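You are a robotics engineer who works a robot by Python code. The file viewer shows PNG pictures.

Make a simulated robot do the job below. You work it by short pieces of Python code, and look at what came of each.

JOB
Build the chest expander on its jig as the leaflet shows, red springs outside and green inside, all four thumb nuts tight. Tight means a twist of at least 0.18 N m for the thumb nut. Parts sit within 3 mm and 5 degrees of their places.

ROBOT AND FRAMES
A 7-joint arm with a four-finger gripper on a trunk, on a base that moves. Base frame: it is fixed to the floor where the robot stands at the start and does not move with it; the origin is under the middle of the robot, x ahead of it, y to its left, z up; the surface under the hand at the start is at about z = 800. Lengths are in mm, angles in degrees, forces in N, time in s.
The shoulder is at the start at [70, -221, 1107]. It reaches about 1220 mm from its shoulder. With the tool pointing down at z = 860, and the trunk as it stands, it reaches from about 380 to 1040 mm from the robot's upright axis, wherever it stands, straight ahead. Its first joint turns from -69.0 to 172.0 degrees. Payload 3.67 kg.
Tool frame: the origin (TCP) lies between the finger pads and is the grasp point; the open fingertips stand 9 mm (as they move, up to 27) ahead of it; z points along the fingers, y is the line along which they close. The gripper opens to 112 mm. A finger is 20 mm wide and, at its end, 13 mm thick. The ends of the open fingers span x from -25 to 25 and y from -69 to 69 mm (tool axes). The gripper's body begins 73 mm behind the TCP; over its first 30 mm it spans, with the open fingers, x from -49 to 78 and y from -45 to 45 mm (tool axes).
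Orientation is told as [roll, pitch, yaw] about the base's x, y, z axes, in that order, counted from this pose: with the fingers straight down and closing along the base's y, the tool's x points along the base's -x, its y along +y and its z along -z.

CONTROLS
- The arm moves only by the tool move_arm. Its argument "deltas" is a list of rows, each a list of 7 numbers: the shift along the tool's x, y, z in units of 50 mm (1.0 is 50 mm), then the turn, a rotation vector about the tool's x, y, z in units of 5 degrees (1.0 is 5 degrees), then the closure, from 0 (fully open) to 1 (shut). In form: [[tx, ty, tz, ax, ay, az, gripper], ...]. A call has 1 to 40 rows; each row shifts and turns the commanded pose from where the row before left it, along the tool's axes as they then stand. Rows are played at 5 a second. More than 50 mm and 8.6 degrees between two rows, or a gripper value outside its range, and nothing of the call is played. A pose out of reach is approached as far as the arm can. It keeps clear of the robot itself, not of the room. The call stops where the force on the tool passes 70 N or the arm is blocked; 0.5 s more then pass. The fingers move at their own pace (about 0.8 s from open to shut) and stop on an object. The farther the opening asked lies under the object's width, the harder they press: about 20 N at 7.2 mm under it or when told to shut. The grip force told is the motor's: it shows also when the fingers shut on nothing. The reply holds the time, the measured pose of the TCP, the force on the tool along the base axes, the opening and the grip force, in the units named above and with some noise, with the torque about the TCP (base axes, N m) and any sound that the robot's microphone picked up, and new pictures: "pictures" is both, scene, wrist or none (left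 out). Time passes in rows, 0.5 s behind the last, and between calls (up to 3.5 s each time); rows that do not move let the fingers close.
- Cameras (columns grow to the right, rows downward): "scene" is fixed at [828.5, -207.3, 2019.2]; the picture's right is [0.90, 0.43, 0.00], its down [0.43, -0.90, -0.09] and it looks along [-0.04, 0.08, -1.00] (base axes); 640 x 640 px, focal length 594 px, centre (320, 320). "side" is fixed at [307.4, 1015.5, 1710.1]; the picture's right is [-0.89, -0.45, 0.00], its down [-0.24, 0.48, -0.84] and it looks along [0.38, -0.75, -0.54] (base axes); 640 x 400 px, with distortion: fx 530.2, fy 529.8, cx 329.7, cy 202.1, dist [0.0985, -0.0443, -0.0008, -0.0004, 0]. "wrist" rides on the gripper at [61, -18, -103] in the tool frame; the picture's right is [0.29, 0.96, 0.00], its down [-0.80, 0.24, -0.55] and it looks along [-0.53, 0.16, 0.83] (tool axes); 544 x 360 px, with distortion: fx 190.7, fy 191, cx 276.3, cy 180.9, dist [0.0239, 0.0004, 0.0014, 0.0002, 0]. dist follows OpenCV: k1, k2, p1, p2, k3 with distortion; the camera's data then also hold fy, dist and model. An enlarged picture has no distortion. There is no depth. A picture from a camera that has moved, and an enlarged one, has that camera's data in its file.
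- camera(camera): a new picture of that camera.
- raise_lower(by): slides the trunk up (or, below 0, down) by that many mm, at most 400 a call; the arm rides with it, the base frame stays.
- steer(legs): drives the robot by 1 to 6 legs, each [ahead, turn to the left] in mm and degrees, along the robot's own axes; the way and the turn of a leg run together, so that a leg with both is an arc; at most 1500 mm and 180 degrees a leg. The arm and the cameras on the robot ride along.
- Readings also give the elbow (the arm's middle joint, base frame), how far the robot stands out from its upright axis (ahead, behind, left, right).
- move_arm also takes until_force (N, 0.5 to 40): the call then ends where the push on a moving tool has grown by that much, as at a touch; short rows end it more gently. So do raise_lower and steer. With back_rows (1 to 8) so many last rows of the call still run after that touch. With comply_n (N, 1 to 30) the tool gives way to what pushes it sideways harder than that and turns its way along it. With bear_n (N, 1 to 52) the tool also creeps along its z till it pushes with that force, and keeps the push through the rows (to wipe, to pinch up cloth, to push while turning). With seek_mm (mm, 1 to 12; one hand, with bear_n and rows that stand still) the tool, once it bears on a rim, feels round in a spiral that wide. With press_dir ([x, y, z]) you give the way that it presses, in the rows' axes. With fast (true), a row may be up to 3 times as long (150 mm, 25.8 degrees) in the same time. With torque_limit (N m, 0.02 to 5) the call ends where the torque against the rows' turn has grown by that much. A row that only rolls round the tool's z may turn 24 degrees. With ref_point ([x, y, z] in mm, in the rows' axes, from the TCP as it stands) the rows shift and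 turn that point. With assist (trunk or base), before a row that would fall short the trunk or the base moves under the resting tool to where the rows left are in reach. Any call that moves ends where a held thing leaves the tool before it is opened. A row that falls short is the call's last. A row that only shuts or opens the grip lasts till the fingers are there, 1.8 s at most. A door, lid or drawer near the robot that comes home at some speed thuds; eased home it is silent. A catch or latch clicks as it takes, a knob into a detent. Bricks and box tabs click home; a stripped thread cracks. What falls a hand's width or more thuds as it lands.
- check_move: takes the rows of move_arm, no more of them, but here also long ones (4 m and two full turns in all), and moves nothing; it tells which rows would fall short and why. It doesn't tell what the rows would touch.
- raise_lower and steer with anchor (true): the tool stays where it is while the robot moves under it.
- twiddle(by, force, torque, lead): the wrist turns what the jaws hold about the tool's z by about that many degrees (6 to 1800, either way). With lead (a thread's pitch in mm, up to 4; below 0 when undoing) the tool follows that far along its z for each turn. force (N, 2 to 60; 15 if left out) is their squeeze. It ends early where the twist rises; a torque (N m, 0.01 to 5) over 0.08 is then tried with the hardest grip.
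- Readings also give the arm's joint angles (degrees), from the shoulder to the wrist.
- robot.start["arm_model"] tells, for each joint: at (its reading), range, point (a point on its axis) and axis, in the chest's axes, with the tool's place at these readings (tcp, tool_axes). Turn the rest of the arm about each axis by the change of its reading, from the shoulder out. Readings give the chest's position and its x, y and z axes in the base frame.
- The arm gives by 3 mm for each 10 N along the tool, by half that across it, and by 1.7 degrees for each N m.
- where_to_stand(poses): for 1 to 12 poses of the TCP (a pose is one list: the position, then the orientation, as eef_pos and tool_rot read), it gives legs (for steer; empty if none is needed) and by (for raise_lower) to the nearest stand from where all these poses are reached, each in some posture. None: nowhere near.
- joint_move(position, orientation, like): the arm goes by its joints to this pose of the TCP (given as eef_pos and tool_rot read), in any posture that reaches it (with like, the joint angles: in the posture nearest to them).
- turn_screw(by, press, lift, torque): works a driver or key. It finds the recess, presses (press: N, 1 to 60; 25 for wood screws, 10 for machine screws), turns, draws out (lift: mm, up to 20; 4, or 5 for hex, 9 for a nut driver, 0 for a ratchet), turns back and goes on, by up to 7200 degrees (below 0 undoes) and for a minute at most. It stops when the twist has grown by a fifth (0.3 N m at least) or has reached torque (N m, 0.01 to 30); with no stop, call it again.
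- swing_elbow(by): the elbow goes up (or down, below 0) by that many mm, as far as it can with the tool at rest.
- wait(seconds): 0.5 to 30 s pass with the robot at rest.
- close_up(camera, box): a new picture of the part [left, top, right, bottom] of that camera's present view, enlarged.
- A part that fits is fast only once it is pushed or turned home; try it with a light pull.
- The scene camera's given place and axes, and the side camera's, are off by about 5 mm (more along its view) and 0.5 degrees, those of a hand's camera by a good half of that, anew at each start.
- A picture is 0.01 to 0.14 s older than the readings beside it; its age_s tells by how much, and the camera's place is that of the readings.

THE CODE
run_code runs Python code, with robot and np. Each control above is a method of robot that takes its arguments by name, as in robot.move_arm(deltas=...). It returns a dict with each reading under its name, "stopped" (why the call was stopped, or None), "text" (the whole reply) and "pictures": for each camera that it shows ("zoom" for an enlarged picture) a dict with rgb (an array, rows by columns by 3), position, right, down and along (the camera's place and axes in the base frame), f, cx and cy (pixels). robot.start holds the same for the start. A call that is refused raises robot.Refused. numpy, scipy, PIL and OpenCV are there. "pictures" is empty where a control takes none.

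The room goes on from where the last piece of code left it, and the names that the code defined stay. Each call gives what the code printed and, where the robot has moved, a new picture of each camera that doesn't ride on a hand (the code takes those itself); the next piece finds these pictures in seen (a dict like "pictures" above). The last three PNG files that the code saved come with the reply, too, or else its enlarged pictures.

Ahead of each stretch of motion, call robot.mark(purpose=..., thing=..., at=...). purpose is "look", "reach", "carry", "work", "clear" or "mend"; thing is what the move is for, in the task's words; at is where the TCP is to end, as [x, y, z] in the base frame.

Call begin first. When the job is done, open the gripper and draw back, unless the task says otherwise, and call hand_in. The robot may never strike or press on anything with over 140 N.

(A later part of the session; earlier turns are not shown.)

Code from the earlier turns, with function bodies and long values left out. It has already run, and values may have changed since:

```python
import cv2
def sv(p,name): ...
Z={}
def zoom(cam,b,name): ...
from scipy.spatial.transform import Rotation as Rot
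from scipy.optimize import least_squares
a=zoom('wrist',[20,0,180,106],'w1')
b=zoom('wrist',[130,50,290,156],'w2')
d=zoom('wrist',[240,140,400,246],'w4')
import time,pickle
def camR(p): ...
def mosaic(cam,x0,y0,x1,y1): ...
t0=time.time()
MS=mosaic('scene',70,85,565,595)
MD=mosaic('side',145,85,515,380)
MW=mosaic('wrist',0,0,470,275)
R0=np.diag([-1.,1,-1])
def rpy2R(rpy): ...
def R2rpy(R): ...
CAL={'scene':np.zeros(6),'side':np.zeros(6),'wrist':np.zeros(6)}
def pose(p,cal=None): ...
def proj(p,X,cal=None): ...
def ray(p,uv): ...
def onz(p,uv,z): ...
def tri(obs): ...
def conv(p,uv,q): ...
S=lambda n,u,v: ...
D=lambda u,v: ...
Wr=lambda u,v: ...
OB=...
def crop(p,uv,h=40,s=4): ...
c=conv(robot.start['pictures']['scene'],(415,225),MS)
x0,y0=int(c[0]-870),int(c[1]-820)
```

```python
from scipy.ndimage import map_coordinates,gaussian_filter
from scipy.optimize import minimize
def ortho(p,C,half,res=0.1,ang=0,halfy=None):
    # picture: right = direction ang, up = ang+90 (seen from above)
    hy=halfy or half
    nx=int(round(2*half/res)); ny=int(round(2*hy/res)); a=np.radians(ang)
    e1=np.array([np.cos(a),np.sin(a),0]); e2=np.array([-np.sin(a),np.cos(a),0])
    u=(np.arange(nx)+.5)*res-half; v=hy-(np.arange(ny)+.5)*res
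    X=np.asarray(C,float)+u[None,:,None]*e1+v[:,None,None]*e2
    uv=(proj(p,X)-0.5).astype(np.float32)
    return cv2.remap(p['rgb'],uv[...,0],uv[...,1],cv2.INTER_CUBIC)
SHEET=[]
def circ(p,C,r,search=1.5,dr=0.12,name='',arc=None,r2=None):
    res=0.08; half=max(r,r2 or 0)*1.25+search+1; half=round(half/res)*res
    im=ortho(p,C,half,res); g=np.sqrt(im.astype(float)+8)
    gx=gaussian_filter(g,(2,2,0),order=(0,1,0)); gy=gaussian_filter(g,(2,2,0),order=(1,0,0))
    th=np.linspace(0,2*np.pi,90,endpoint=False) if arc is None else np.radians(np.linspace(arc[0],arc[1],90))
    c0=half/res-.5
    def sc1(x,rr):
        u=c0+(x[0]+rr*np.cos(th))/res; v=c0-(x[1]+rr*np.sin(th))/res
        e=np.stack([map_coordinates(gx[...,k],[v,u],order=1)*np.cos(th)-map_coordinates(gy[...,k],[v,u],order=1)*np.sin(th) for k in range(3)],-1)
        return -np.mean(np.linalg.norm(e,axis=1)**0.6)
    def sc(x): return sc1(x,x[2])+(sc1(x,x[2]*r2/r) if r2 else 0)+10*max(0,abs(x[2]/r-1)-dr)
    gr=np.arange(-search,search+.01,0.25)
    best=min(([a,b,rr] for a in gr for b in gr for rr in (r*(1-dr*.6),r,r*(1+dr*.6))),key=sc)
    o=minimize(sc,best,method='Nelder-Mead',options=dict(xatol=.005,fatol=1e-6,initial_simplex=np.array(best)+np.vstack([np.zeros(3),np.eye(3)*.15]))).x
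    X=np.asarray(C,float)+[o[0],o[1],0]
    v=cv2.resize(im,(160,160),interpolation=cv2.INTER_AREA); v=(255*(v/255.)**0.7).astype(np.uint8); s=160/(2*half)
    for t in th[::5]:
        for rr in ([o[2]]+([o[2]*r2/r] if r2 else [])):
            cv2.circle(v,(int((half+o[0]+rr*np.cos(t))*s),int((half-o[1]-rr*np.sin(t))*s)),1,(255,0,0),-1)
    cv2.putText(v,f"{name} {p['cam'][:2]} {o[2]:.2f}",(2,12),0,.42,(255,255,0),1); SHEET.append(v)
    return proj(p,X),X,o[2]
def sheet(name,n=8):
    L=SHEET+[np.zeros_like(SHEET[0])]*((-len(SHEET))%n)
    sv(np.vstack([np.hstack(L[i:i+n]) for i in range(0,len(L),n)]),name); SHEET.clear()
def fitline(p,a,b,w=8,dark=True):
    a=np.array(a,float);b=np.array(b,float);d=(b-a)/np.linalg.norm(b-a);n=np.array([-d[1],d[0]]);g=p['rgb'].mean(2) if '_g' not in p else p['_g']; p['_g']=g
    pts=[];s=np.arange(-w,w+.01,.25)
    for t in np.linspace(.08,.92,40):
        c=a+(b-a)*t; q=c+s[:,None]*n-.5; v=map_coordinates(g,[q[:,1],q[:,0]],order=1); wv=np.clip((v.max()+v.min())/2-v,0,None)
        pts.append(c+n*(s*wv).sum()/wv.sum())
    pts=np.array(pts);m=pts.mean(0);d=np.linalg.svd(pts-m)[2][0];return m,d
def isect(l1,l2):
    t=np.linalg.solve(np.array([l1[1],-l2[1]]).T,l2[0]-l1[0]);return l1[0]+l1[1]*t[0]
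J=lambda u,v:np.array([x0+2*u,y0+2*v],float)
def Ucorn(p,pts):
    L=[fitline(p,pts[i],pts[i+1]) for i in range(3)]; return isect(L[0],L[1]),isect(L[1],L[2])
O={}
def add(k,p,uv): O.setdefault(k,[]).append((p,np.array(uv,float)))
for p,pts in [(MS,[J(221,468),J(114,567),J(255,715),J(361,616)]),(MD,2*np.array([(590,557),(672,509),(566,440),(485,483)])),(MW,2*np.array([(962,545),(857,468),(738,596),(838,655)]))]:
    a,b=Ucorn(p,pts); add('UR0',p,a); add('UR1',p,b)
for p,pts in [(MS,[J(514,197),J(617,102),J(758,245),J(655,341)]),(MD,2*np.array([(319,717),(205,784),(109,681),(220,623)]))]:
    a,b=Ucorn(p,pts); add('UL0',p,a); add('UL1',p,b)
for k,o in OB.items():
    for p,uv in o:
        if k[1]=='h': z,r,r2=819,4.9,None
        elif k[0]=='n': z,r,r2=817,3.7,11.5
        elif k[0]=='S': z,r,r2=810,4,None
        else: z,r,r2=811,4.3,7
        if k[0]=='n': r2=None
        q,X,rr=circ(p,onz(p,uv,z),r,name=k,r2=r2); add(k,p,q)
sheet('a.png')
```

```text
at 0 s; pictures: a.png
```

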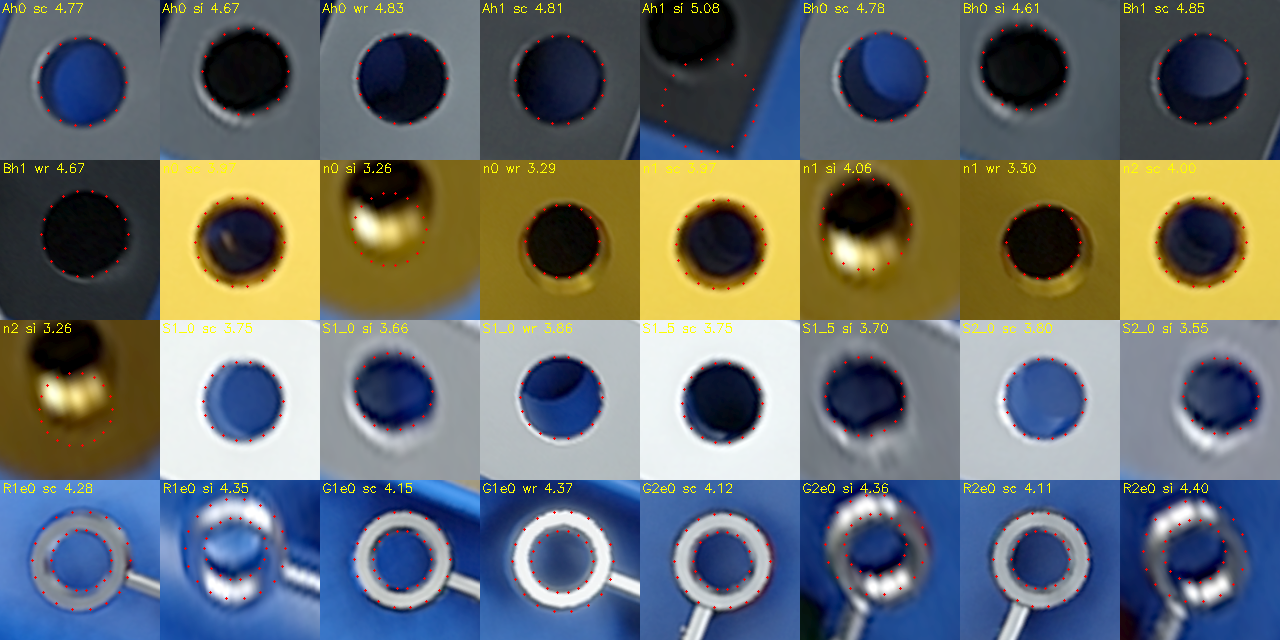

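```python
for k in ['n0','n1','n2']: O[k]=[o for o in O[k] if o[0] is MS]
for k in ['R1e0','G2e0','R2e0','Ah1']: O[k]=[o for o in O[k] if o[0] is MS]
q,X,rr=circ(MD,onz(MD,D(614,360)[1],819)+[-2,5,0],4.8,search=2,name='Ah1'); add('Ah1',MD,q)
def grp(k):
    if k[0]=='U': return 'jig'
    if k[:2] in('Ah','Bh'): return 'htop'
    if k[:2] in('S1','S2'): return 'strip'
    if k[0]=='n': return 'nut'
    if k[0] in 'RG' and k[2]=='e': return 'eye'
    return GRP.get(k,k)
GRP={}
P={}; ZG={'jig':812,'htop':819,'strip':810,'nut':817,'eye':812}
VIEWERR={}
def BA(verbose=True):
    keys=[k for k in O if len(O[k])>=2]; gs=sorted({grp(k) for k in keys})
    views=[]
    for k in keys:
        for p,uv in O[k]:
            if p['cam']=='wrist' and p.get('vid',0) not in views: views.append(p.get('vid',0))
    for k in keys:
        if grp(k) not in ZG: ZG[grp(k)]=tri(O[k])[0][2]
    x=np.r_[CAL['scene'],CAL['side'],CAL['wrist'],[ZG[g] for g in gs],np.concatenate([onz(*O[k][0],ZG[grp(k)])[:2] for k in keys]),np.zeros(6*len(views))]
    ng=len(gs); nk=len(keys)
    def un(x): return dict(scene=x[:6],side=x[6:12],wrist=x[12:18]),{k:np.r_[x[18+ng+2*i:20+ng+2*i],x[18+gs.index(grp(k))]] for i,k in enumerate(keys)},{v:x[18+ng+2*nk+6*i:24+ng+2*nk+6*i] for i,v in enumerate(views)}
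    def res(x):
        cal,pts,ve=un(x); r=[]
        for k in keys:
            for p,uv in O[k]:
                c=cal if p['cam']!='wrist' else {'wrist':cal['wrist']+ve[p.get('vid',0)]}
                r.append((proj(p,pts[k],c)-uv)/{'scene':.4,'side':.7,'wrist':.7}[p['cam']])
        r.append(cal['scene']/[3,3,6,.35,.35,.35]); r.append(cal['side']/[3,3,6,.35,.35,.35]); r.append((cal['wrist']-WPRIOR[0])/WPRIOR[1])
        for v in views: r.append(ve[v]/[.3,.3,.3,.07,.07,.07])
        return np.concatenate(r)
    s=least_squares(res,x,loss='soft_l1',f_scale=2.5); cal,pts,ve=un(s.x); CAL.update(cal); P.update(pts); VIEWERR.update(ve)
    for i,g in enumerate(gs): ZG[g]=s.x[18+i]
    sd=np.sqrt(np.diag(np.linalg.inv(s.jac.T@s.jac)))
    for k in O:
        if len(O[k])==1 and grp(k) in ZG: P[k]=onz(*O[k][0],ZG[grp(k)])
    if verbose:
        for i,c in enumerate(['scene','side','wrist']): print(c,CAL[c],'+-',sd[6*i:6*i+6])
        print({g:(round(ZG[g],2),round(sd[18+i],2)) for i,g in enumerate(gs)}); print('xy sd',sd[18+ng:22+ng])
        for v in views: print('view',v,ve[v])
        r=res(s.x);i=0
        for k in keys:
            e=r[i:i+2*len(O[k])]; i+=2*len(O[k])
            if verbose==2 or abs(e).max()>3: print(k,P[k],e)
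        print('rms',np.sqrt(np.mean(r[:i]**2)))
WPRIOR=(np.zeros(6),np.array([1.7,1.7,3,.2,.2,.2]))
BA(2)
```

```text
scene [-1.16 -0.26 -7.99  0.1   0.09 -0.24] +- [2.37 2.36 4.16 0.12 0.12 0.13]
side [-1.79  0.02  6.2  -0.18 -0.2  -0.18] +- [2.61 2.33 5.5  0.08 0.11 0.1 ]
wrist [ 0.3  -0.38  0.4   0.1  -0.14 -0.13] +- [1.55 1.56 2.45 0.14 0.12 0.13]
{'eye': (np.float64(810.16), np.float64(3.03)), 'htop': (np.float64(814.4), np.float64(2.97)), 'jig': (np.float64(814.02), np.float64(2.94)), 'strip': (np.float64(809.49), np.float64(3.0))}
xy sd [2.07 1.65 2.35 1.74]
view 0 [ 0.01 -0.01  0.    0.01 -0.02 -0.02]
UR0 [723.42 -39.54 814.02] [ 0.16 -0.09 -0.16  0.63 -0.5  -0.39]
UR1 [853.75 -90.66 814.02] [ 0.14 -0.29  0.11 -0.26 -0.48 -0.11]
UL0 [898.59 407.73 814.02] [0.04 0.12 0.06 0.29]
UL1 [1029.42  356.46  814.02] [-0.05 -0.28 -0.08 -0.81]
Ah0 [ 674.47 -156.75  814.4 ] [ 0.13  0.18 -0.23  0.48  0.06 -0.35]
Ah1 [ 868.84 -231.29  814.4 ] [-0.07 -0.15 -0.18 -0.75]
Bh0 [ 583.15 -388.62  814.4 ] [-0.04  0.01 -0.11  0.11]
Bh1 [ 777.16 -464.32  814.4 ] [-0.09 -0.05 -0.05  0.19]
S1_0 [ 644.92 -289.69  809.49] [ 0.13 -0.24  0.3  -0.5  -0.21  0.07]
S1_5 [ 791.01 -355.28  809.49] [ 0.21  0.49  0.55 18.71]
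S2_0 [ 543.02 -526.65  809.49] [-0.11 -0.33 -0.3  -2.31]
G1e0 [ 695.19 -127.93  810.16] [-0.47  0.64  1.22  0.52]
rms 2.544089966227172
at 0 s; pictures: none, as the robot has not moved
```

```python
def grp(k):
    if k[0]=='U': return 'jig'
    if k in GRP: return GRP[k]
    if k[:2] in('Ah','Bh'): return 'htop'
    if k[0]=='n': return 'nut'
    if k[0] in 'RG' and k[2]=='e': return 'eye'
    return k
BA(2)
st=robot.start; Rt=rpy2R(st['tool_rot']); pt=np.array(st['eef_pos'])
MW['Rt']=Rt; MW['pt']=pt
print('cam in tool',Rt.T@(MW['position']-pt)); print((Rt.T@camR(MW)).T.round(4).tolist())
def ontool(p,uv,axis,val):
    o,d=ray(p,uv); o=p['Rt'].T@(o-p['pt']); d=p['Rt'].T@d; return o+d*(val-o[axis])/d[axis]
for n,uv,x in [('pivL',(527,697),28),('pivR',(1237,832),28),('knL',(283,352),26),('knR',(1312,625),26),('tipL',(562,306),25),('tipL2',(557,404),5),('tipL3',(553,449),-5),('tipL4',(550,521),-25),('tipR',(1099,466),25),('tipR2',(1051,535),5),('tipR3',(1030,573),-5),('tipR4',(993,628),-25),('baseL',(391,380),25),('baseR',(1235,601),25)]:
    print(n,ontool(MW,2*np.array(uv),0,x))
im=ortho(MS,[730,-410,811],300,0.45,ang=68.6,halfy=230); sv(im,'a.png')
print(robot.where_to_stand(poses=[[730,-200,840,0,0,-21],[640,-430,840,0,0,-21],[820,20,850,0,0,-21],[930,300,850,0,0,-21],[650,-620,835,0,0,-21],[870,-430,835,0,0,68],[990,250,860,0,0,-21]])['text'])
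```

```text
scene [-1.18  0.26 -8.13  0.12  0.1  -0.2 ] +- [2.35 2.36 4.18 0.12 0.12 0.13]
side [-1.07  1.08  6.38 -0.1  -0.23 -0.07] +- [2.55 2.33 5.53 0.08 0.11 0.1 ]
wrist [ 0.34 -0.03  0.01  0.04 -0.16 -0.1 ] +- [1.55 1.55 2.43 0.14 0.12 0.12]
{'S1_0': (np.float64(810.11), np.float64(2.99)), 'S1_5': (np.float64(819.41), np.float64(3.07)), 'S2_0': (np.float64(809.08), np.float64(3.08)), 'eye': (np.float64(811.08), np.float64(3.02)), 'htop': (np.float64(815.32), np.float64(2.97)), 'jig': (np.float64(815.1), np.float64(2.93))}
xy sd [2.05 1.65 2.33 1.74]
view 0 [ 0.01 -0.    0.    0.01 -0.02 -0.01]
UR0 [723.83 -39.58 815.1 ] [ 0.06 -0.25 -0.2   0.08 -0.49 -0.23]
UR1 [854.04 -90.78 815.1 ] [ 0.16 -0.26  0.11 -0.01 -0.54 -0.14]
UL0 [899.22 407.3  815.1 ] [0.01 0.05 0.02 0.11]
UL1 [1029.95  355.94  815.1 ] [ 0.07 -0.09  0.14 -0.2 ]
Ah0 [ 674.82 -156.66  815.32] [ 0.1   0.08 -0.29  0.26 -0.01 -0.34]
Ah1 [ 869.02 -231.33  815.32] [-0.07  0.03 -0.19  0.13]
Bh0 [ 583.41 -388.3   815.32] [-0.07 -0.07 -0.17 -0.3 ]
Bh1 [ 777.22 -464.1   815.32] [-0.18 -0.07 -0.07  0.34]
S1_0 [ 645.19 -289.54  810.11] [ 0.23 -0.02  0.25 -0.04 -0.07 -0.14]
S1_5 [ 791.38 -354.02  819.41] [ 0.08  0.01  0.23 -0.  ]
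S2_0 [ 542.95 -526.57  809.08] [ 0.02  0.    0.07 -0.01]
G1e0 [ 695.56 -127.89  811.08] [-0.45  0.62  1.17  0.5 ]
rms 0.26578286469674894
cam in tool [  60.58  -18.6  -101.79]
[[0.2879, 0.9577, -0.0002], [-0.7968, 0.2394, -0.5548], [-0.5312, 0.1598, 0.832]]
pivL [ 28.   -27.21 -77.  ]
pivR [ 28.    26.47 -76.94]
knL [ 26.   -69.5  -36.81]
knR [ 26.    70.79 -36.94]
tipL [ 25.   -55.54  10.44]
tipL2 [  5.   -55.59  11.12]
tipL3 [ -5.   -55.54  10.17]
tipL4 [-25.   -55.81  11.83]
tipR [25.   57.33 10.03]
tipR2 [ 5.   58.17 12.44]
tipR3 [-5.   57.15  9.77]
tipR4 [-25.    57.82  11.33]
baseL [ 25.   -59.45 -34.79]
baseR [ 25.    60.05 -33.94]
legs: [[0.0, 33.7], [270.4, 0.0], [0.0, -33.7]]
by: 0.0
at 0 s; pictures: scene, side, a.png
```

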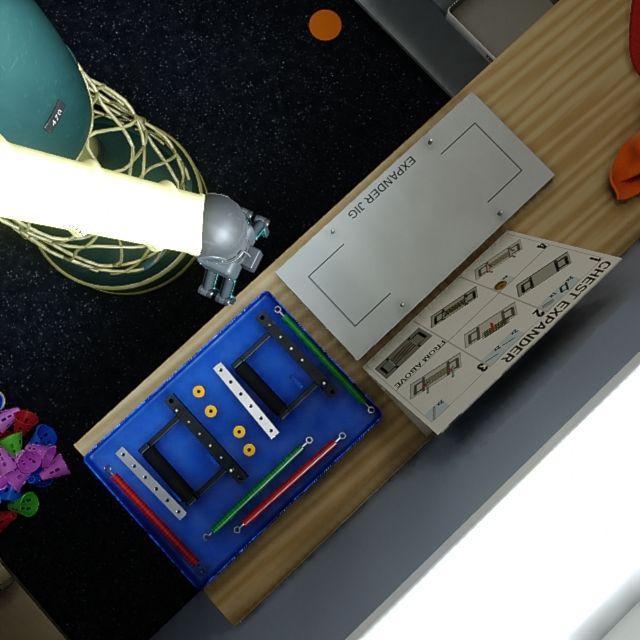

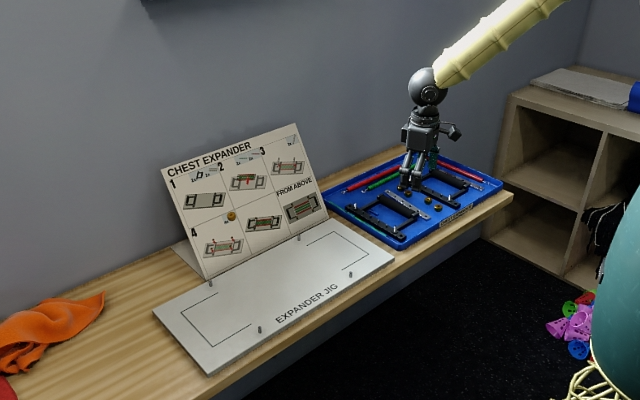

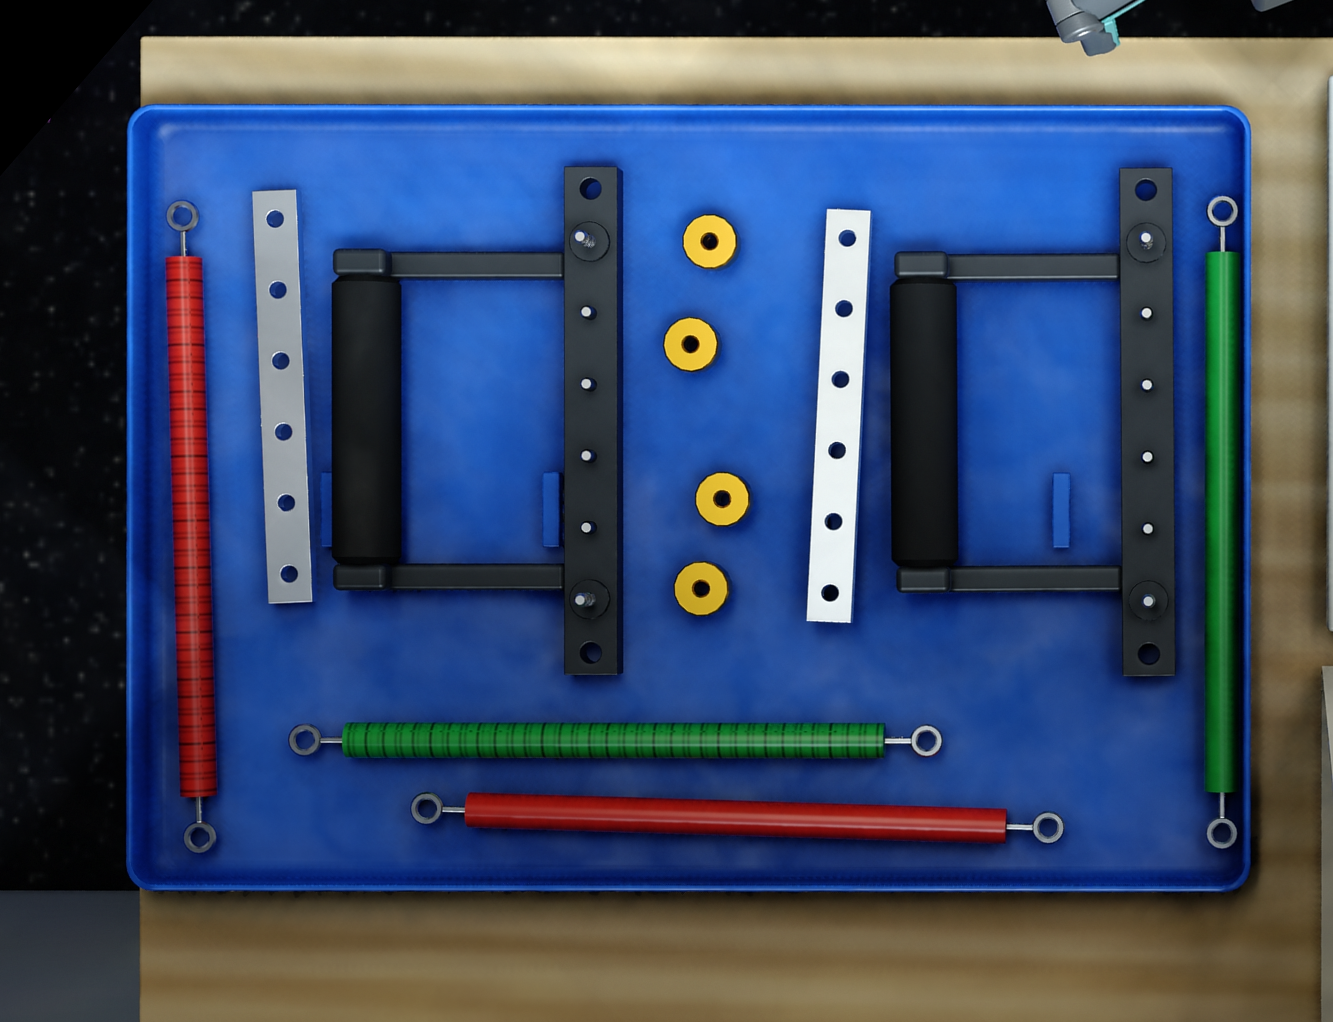

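```python
def o2w(u,v,z,C=(730,-410,811),half=300,hy=230,res=.45,ang=68.6,p=MS):
    a=np.radians(ang);e1=np.array([np.cos(a),np.sin(a),0]); e2=np.array([-np.sin(a),np.cos(a),0])
    return onz(p,proj(p,np.array(C)+(u*res-half)*e1+(hy-v*res)*e2),z)
for k,(u,v) in dict(G1e1=(1221,832),R1e1=(200,837),G2e1=(305,739),R2e1=(427,808)).items():
    q,X,rr=circ(MS,o2w(u,v,811),4.15,r2=6.9,name=k); add(k,MS,q); P[k]=X
q,X,rr=circ(MS,o2w(701,588,815),4,name='n3'); add('n3',MS,q); P['n3']=X
q,X,rr=circ(MS,o2w(289,573,809),3.75,name='S2_5'); add('S2_5',MS,q); P['S2_5']=X
for k in ['n0','n1','n2','n3']:
    q,X,rr=circ(MS,onz(*O[k][0],815),11.9,name=k); print(k,X,rr)
for k,uv in dict(pR0=J(187,426),pR1=J(399,648),pL0=J(484,153),pL1=J(697,370)).items():
    q,X,rr=circ(MS,onz(MS,uv,835),2.6,name=k,dr=.2); add(k,MS,q); P[k]=X; GRP[k]='pin'; print(k,X,rr)
sheet('a.png')
for s in ['G1','G2','R1','R2']:
    a,b=P[s+'e0'],P[s+'e1']; print(s,(a+b)/2,np.linalg.norm(a-b),np.degrees(np.arctan2(*(b-a)[1::-1])))
ims=[crop(MD,(1530,940),80,4),crop(MD,(1232,1138),40,8),crop(MD,(1730,720),80,4),crop(MD,(1590,570),80,4)]
sv(np.vstack([np.hstack(ims[:2]),np.hstack(ims[2:])]),'b.png')
g=lambda im,ga=.6:(255*(im/255.)**ga).astype(np.uint8)
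ims=[g(crop(MW,(1480,760),160,2)),g(crop(MW,(1040,720),160,2)),g(crop(MW,(2220,1050),160,2)),g(crop(MS,proj(MS,P['G1e0']),80,4))]
sv(np.vstack([np.hstack(ims[:2]),np.hstack(ims[2:])]),'c.png')
```

```text
n0 [ 624.66 -347.26  815.  ] 11.722049905207458
n1 [ 664.54 -372.11  815.  ] 11.72527854161672
n2 [ 734.39 -384.19  815.  ] 11.74367984906884
n3 [ 768.32 -407.75  815.  ] 11.738306298961888
pR0 [728.97  65.28 835.  ] 2.547218366909605
pR1 [922.14 -10.64 835.  ] 2.554892151355227
pL0 [831.15 325.27 835.  ] 2.558200159952391
pL1 [1024.33  249.31  835.  ] 2.5286840887490656
G1 [ 825.86 -179.04  811.04] 279.95619186738605 -21.434875802198235
G2 [ 817.72 -468.87  811.04] 279.57676065615556 -111.48138275816012
R1 [ 658.5  -611.72  811.04] 279.3663837287668 -19.81639263303707
R2 [ 870.35 -430.63  811.04] 279.6032916059641 -113.15842520054551
at 0 s; pictures: a.png, b.png, c.png
```

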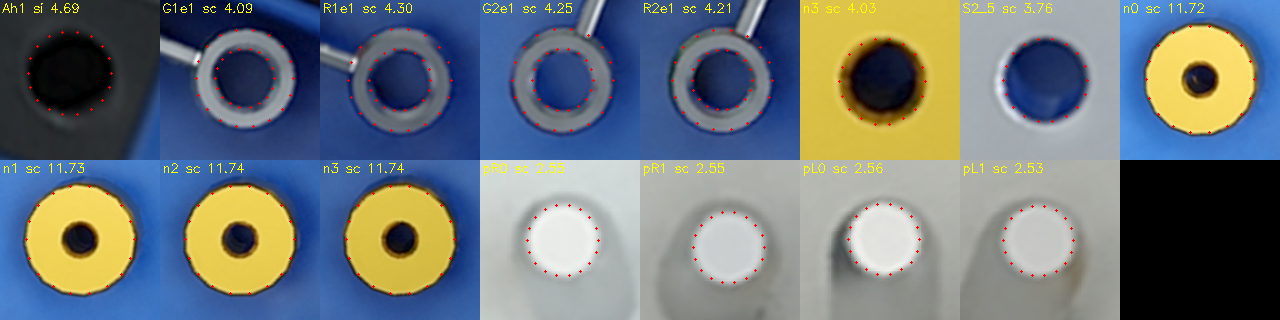

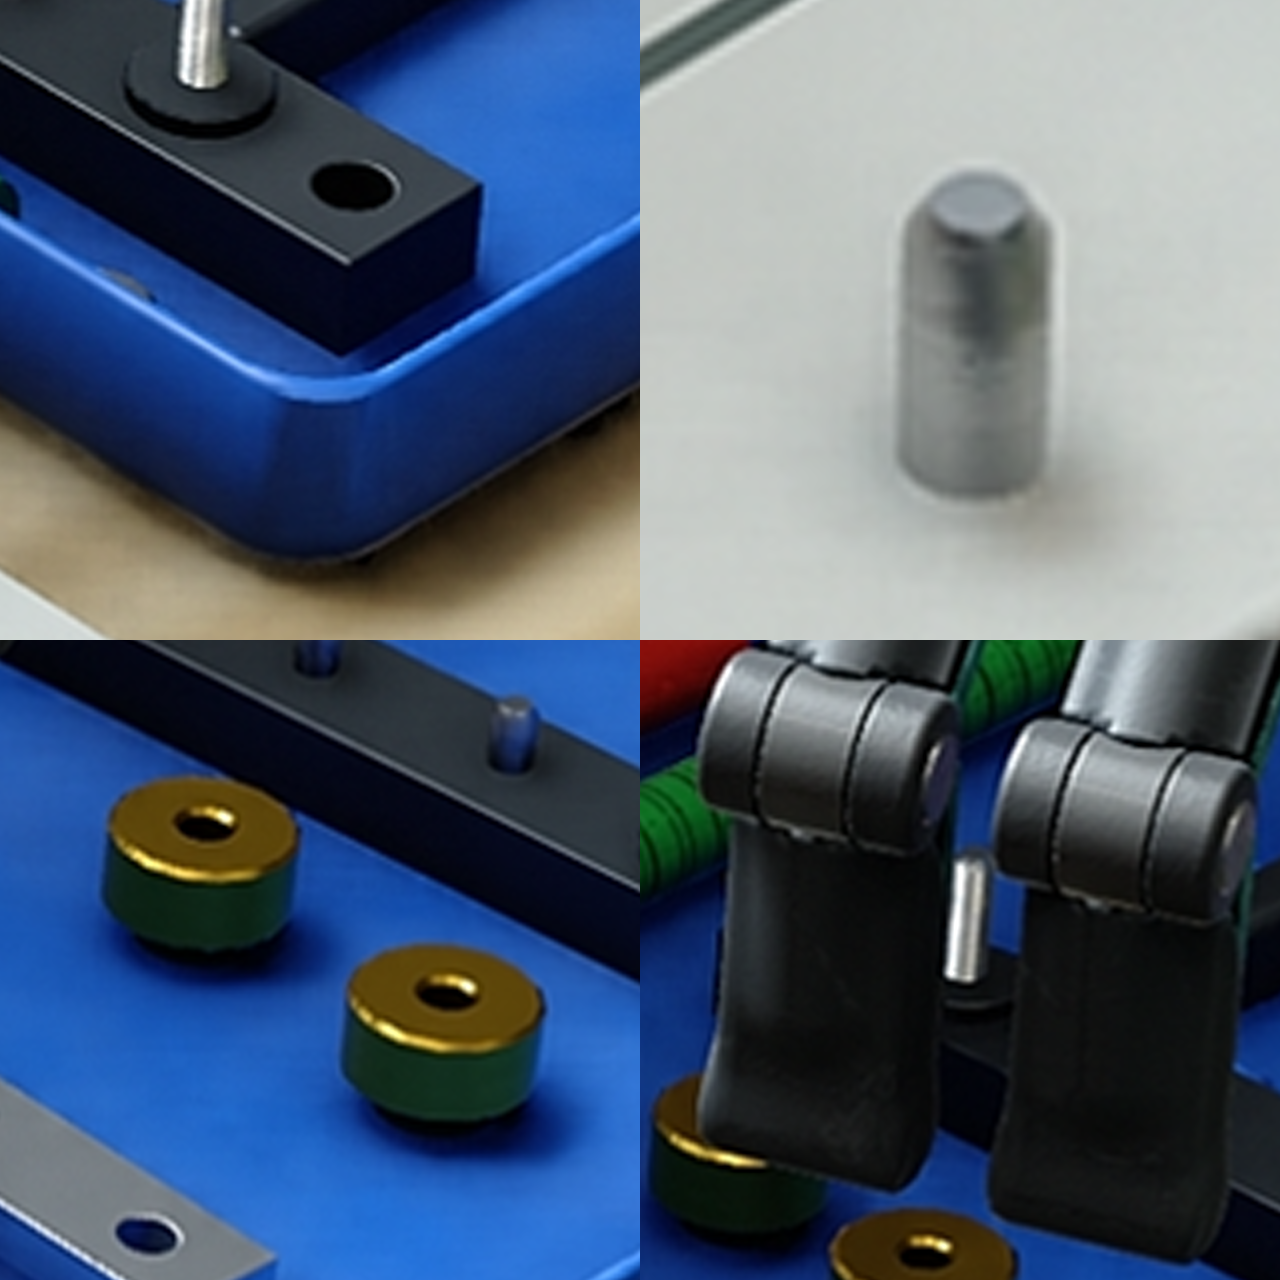

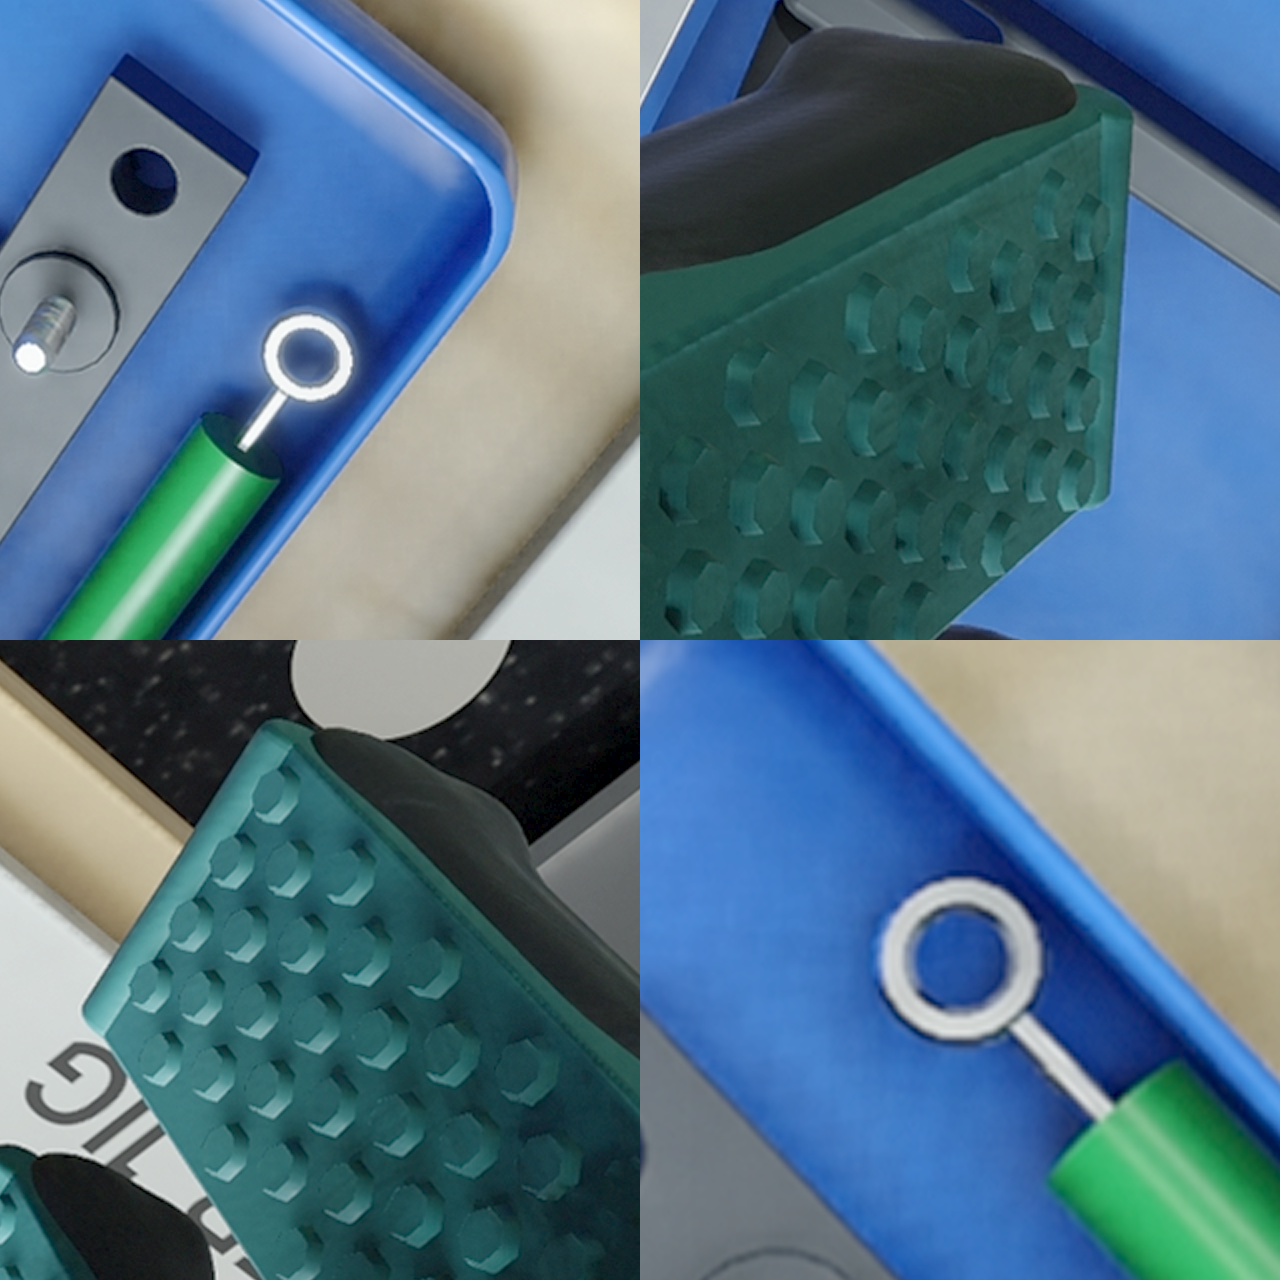

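```python
def plane_view(p,C,e1,e2,hx,hy,res,grid=None,ga=.6):
    nx=int(round(2*hx/res)); ny=int(round(2*hy/res))
    u=(np.arange(nx)+.5)*res-hx; v=hy-(np.arange(ny)+.5)*res
    X=np.asarray(C,float)+u[None,:,None]*np.asarray(e1)+v[:,None,None]*np.asarray(e2)
    uv=(proj(p,X)-0.5).astype(np.float32)
    im=g(cv2.remap(p['rgb'],uv[...,0],uv[...,1],cv2.INTER_CUBIC),ga)
    if grid:
        ov=im.copy()
        for t in np.arange(-(hx//grid)*grid,hx,grid): cv2.line(ov,(int((t+hx)/res),0),(int((t+hx)/res),ny),(255,0,0) if t==0 else (255,255,255),1); cv2.putText(ov,f'{t:g}',(int((t+hx)/res)+1,10),0,.35,(255,255,0),1); cv2.putText(im,f'{t:g}',(int((t+hx)/res)+1,10),0,.35,(255,255,0),1)
        for t in np.arange(-(hy//grid)*grid,hy,grid): cv2.line(ov,(0,int((hy-t)/res)),(nx,int((hy-t)/res)),(255,0,0) if t==0 else (255,255,255),1); cv2.putText(ov,f'{t:g}',(1,int((hy-t)/res)-1),0,.35,(255,255,0),1); cv2.putText(im,f'{t:g}',(1,int((hy-t)/res)-1),0,.35,(255,255,0),1)
        im=cv2.addWeighted(im,.7,ov,.3,0)
    return im
a=plane_view(MW,pt+Rt@[25,-56,9],Rt[:,1],-Rt[:,2],25,25,.1,5); b=plane_view(MW,pt+Rt@[25,56,9],Rt[:,1],-Rt[:,2],25,25,.1,5)
c=plane_view(MS,pt+Rt@[-25,-56,9],Rt[:,1],-Rt[:,2],25,25,.1,5); d=plane_view(MD,pt+Rt@[25,56,9],Rt[:,1],-Rt[:,2],25,25,.1,5)
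sv(np.vstack([np.hstack([a,b]),np.hstack([c,d])]),'a.png')
ANG=68.55; EU=np.array([np.cos(np.radians(ANG)),np.sin(np.radians(ANG)),0]); EV=np.array([EU[1],-EU[0],0]); EZ=np.array([0,0,1.])
def elev(p,X,z0,h=16,res=.1,grid=5):
    o,_=pose(p); d=np.array(X)-o; d[2]=0; d/=np.linalg.norm(d); e=np.array([d[1],-d[0],0])
    return plane_view(p,[X[0],X[1],z0],e,EZ,h,h*1.25,res,grid)
uA=(P['Ah1']-P['Ah0']); uA/=np.linalg.norm(uA); cA=(P['Ah0']+P['Ah1'])/2
ims=[elev(MD,P['pR0'],825),elev(MD,P['pL0'],825),elev(MD,cA-80*uA,825),elev(MD,cA-48*uA,825),elev(MD,P['n0'],810),elev(MW,P['n0'],810),
 plane_view(MD,(cA-114*uA)*[1,1,0]+[0,0,810],-EU,EZ,16,20,.1,5),plane_view(MD,(P['S1_0']+9.8*EU)*[1,1,0]+[0,0,810],-EV,EZ,16,20,.1,5)]
sv(np.vstack([np.hstack(ims[:4]),np.hstack(ims[4:])]),'b.png')
cG=(P['G1e0']+P['G1e1'])/2; C=cG-100*EV
ims=[plane_view(p,[C[0],C[1],z],EU,-EV,20,20,.1,5) for z in (820,825) for p in (MS,MD,MW)]
sv(np.vstack([np.hstack(ims[:3]),np.hstack(ims[3:])]),'c.png')
```

```text
at 0 s; pictures: a.png, b.png, c.png
```

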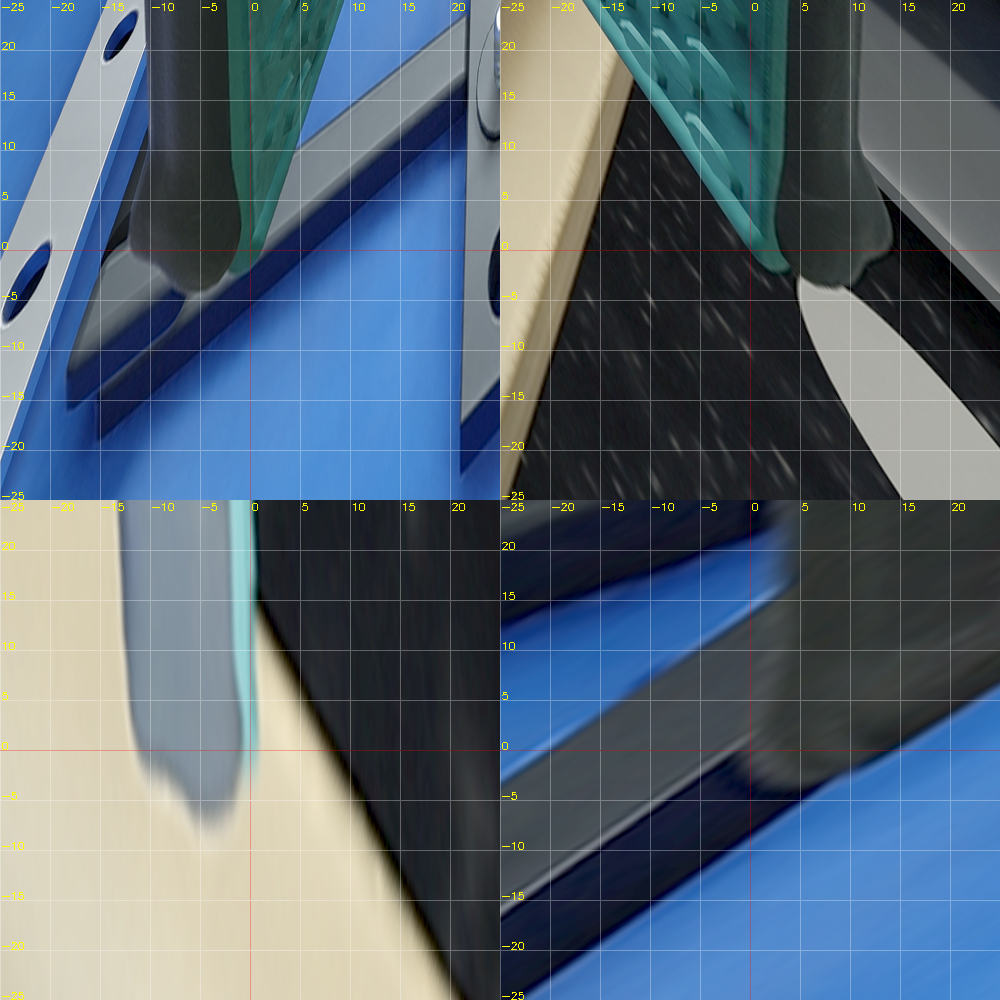

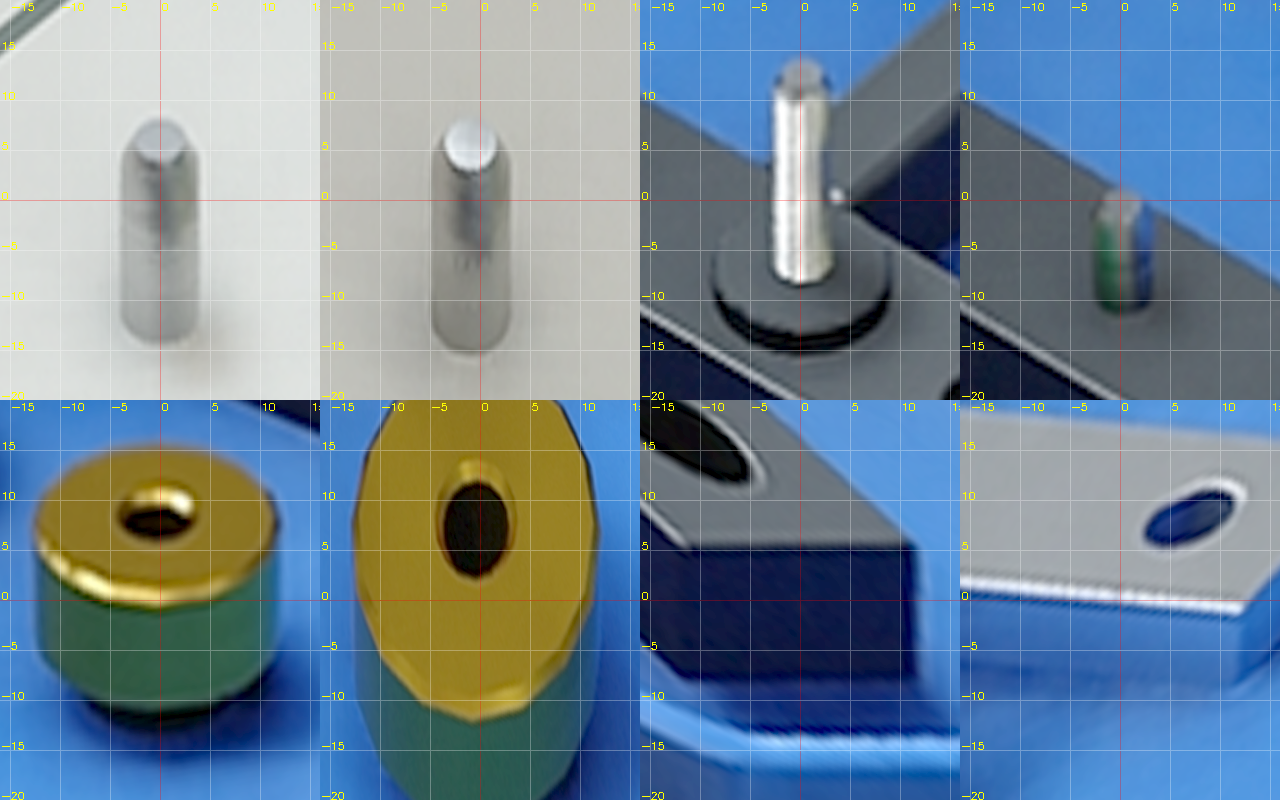

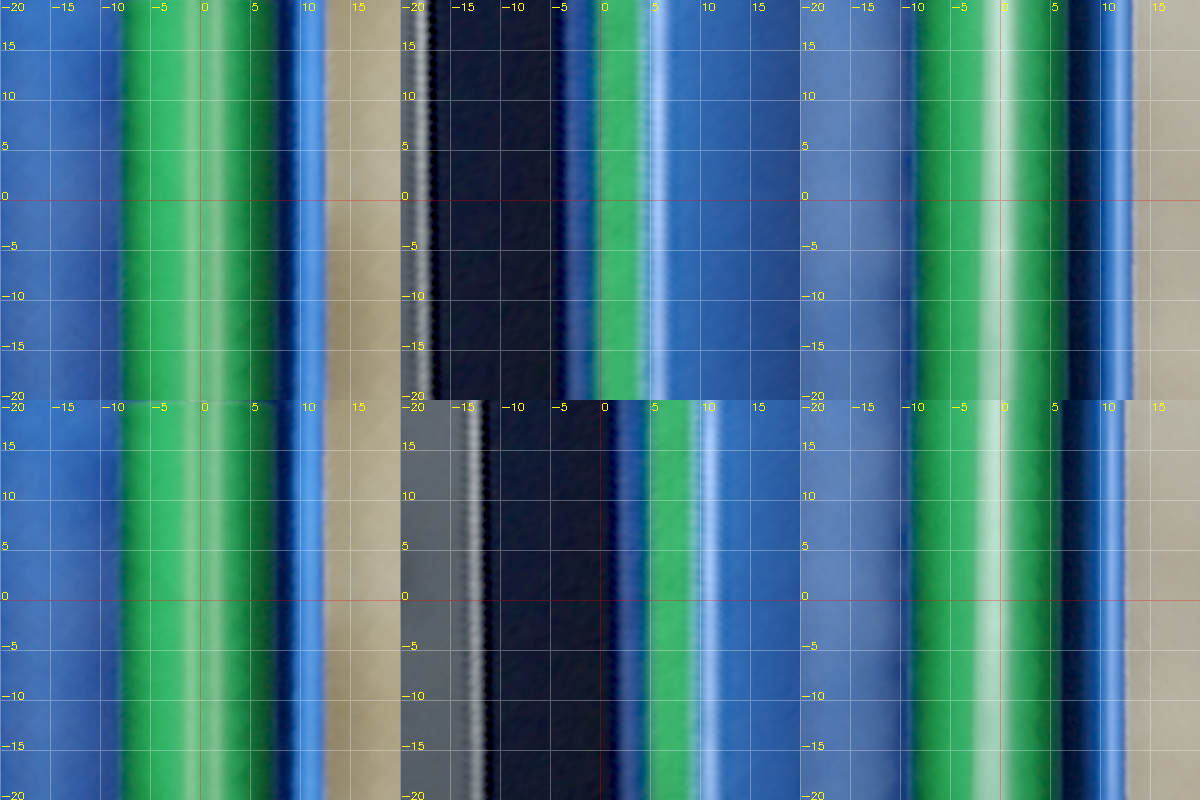

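```python
ZG['pin']=831; ZG['nut']=818.5; ZG['S2_5']=809.1
for k in ['pR0','pR1','pL0','pL1']: P[k]=onz(*O[k][0],831)
def cylfit(obs,axis,X0):
    # obs: list of (pic, uv on silhouette); returns centre, r
    e=np.cross(axis,EZ)
    def f(x):
        c=X0+x[0]*e+x[1]*EZ; out=[]
        for p,uv in obs:
            o,d=ray(p,uv); n=np.cross(d,axis); n/=np.linalg.norm(n); out.append(abs((c-o)@n)-x[2])
        return out
    s=least_squares(f,[0,0,10]); return X0+s.x[0]*e+s.x[1]*EZ,s.x[2],s.fun
nA=np.cross(EZ,uA); gA=cA-100*nA
ims=[plane_view(MS,[gA[0],gA[1],822],nA,-uA,30,90,.2,5),plane_view(MD,[gA[0],gA[1],822],nA,-uA,35,90,.2,5),plane_view(MD,np.array([gA[0],gA[1],822])-75*uA,-nA,EZ,25,45,.1,5,ga=.45)]
sv(np.hstack(ims),'a.png')
def longrows(p0,Ra,wps,gr=0.):
    rows=[]
    for p1,rpy in wps:
        Rb=rpy2R(rpy); rows.append([*(Ra.T@(np.array(p1)-p0)/50),*(Rot.from_matrix(Ra.T@Rb).as_rotvec(degrees=True)/5),gr]); p0=np.array(p1,float); Ra=Rb
    return [[float(v) for v in r] for r in rows]
for th in (0,28,35):
    Rz=Rot.from_euler('z',-th,degrees=True).as_matrix()
    T=[([735,-287,845],-21),([789,-66,860],-21),([644,-519,845],-21),([800,0,920],69),([964,380,860],158.5),([826,-179,900],60),([826,-179,830],-21),([658,-612,830],-21),([625,-347,830],-21),([870,-430,830],67),([877,157,850],68.5),([1002,258,870],0),([751,56,870],0)]
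    r=robot.check_move(deltas=longrows(pt,Rt,[(Rz@np.array(p),[0,0,y-th]) for p,y in T])); print(th,r['text'])
# leaflet corners
for a,b in [(conv(robot.start['pictures']['scene'],(437,435),MS),(900,228)),(conv(robot.start['pictures']['scene'],(621,258),MS),(98,512)),(J(715,427),(370,1170))]:
    X,e=tri([(MS,a),(MD,b)]); cJ=np.mean([P[k] for k in ['pR0','pR1','pL0','pL1']],0); print(X,e,(X-cJ)@EU,(X-cJ)@EV)
```

```text
Traceback (most recent call last):
  File "code12", line 24, in <module>
    r=robot.check_move(deltas=longrows(pt,Rt,[(Rz@np.array(p),[0,0,y-th]) for p,y in T])); print(th,r['text'])
Refused: row 11 goes too far
at 0 s; pictures: scene, side, a.png
```

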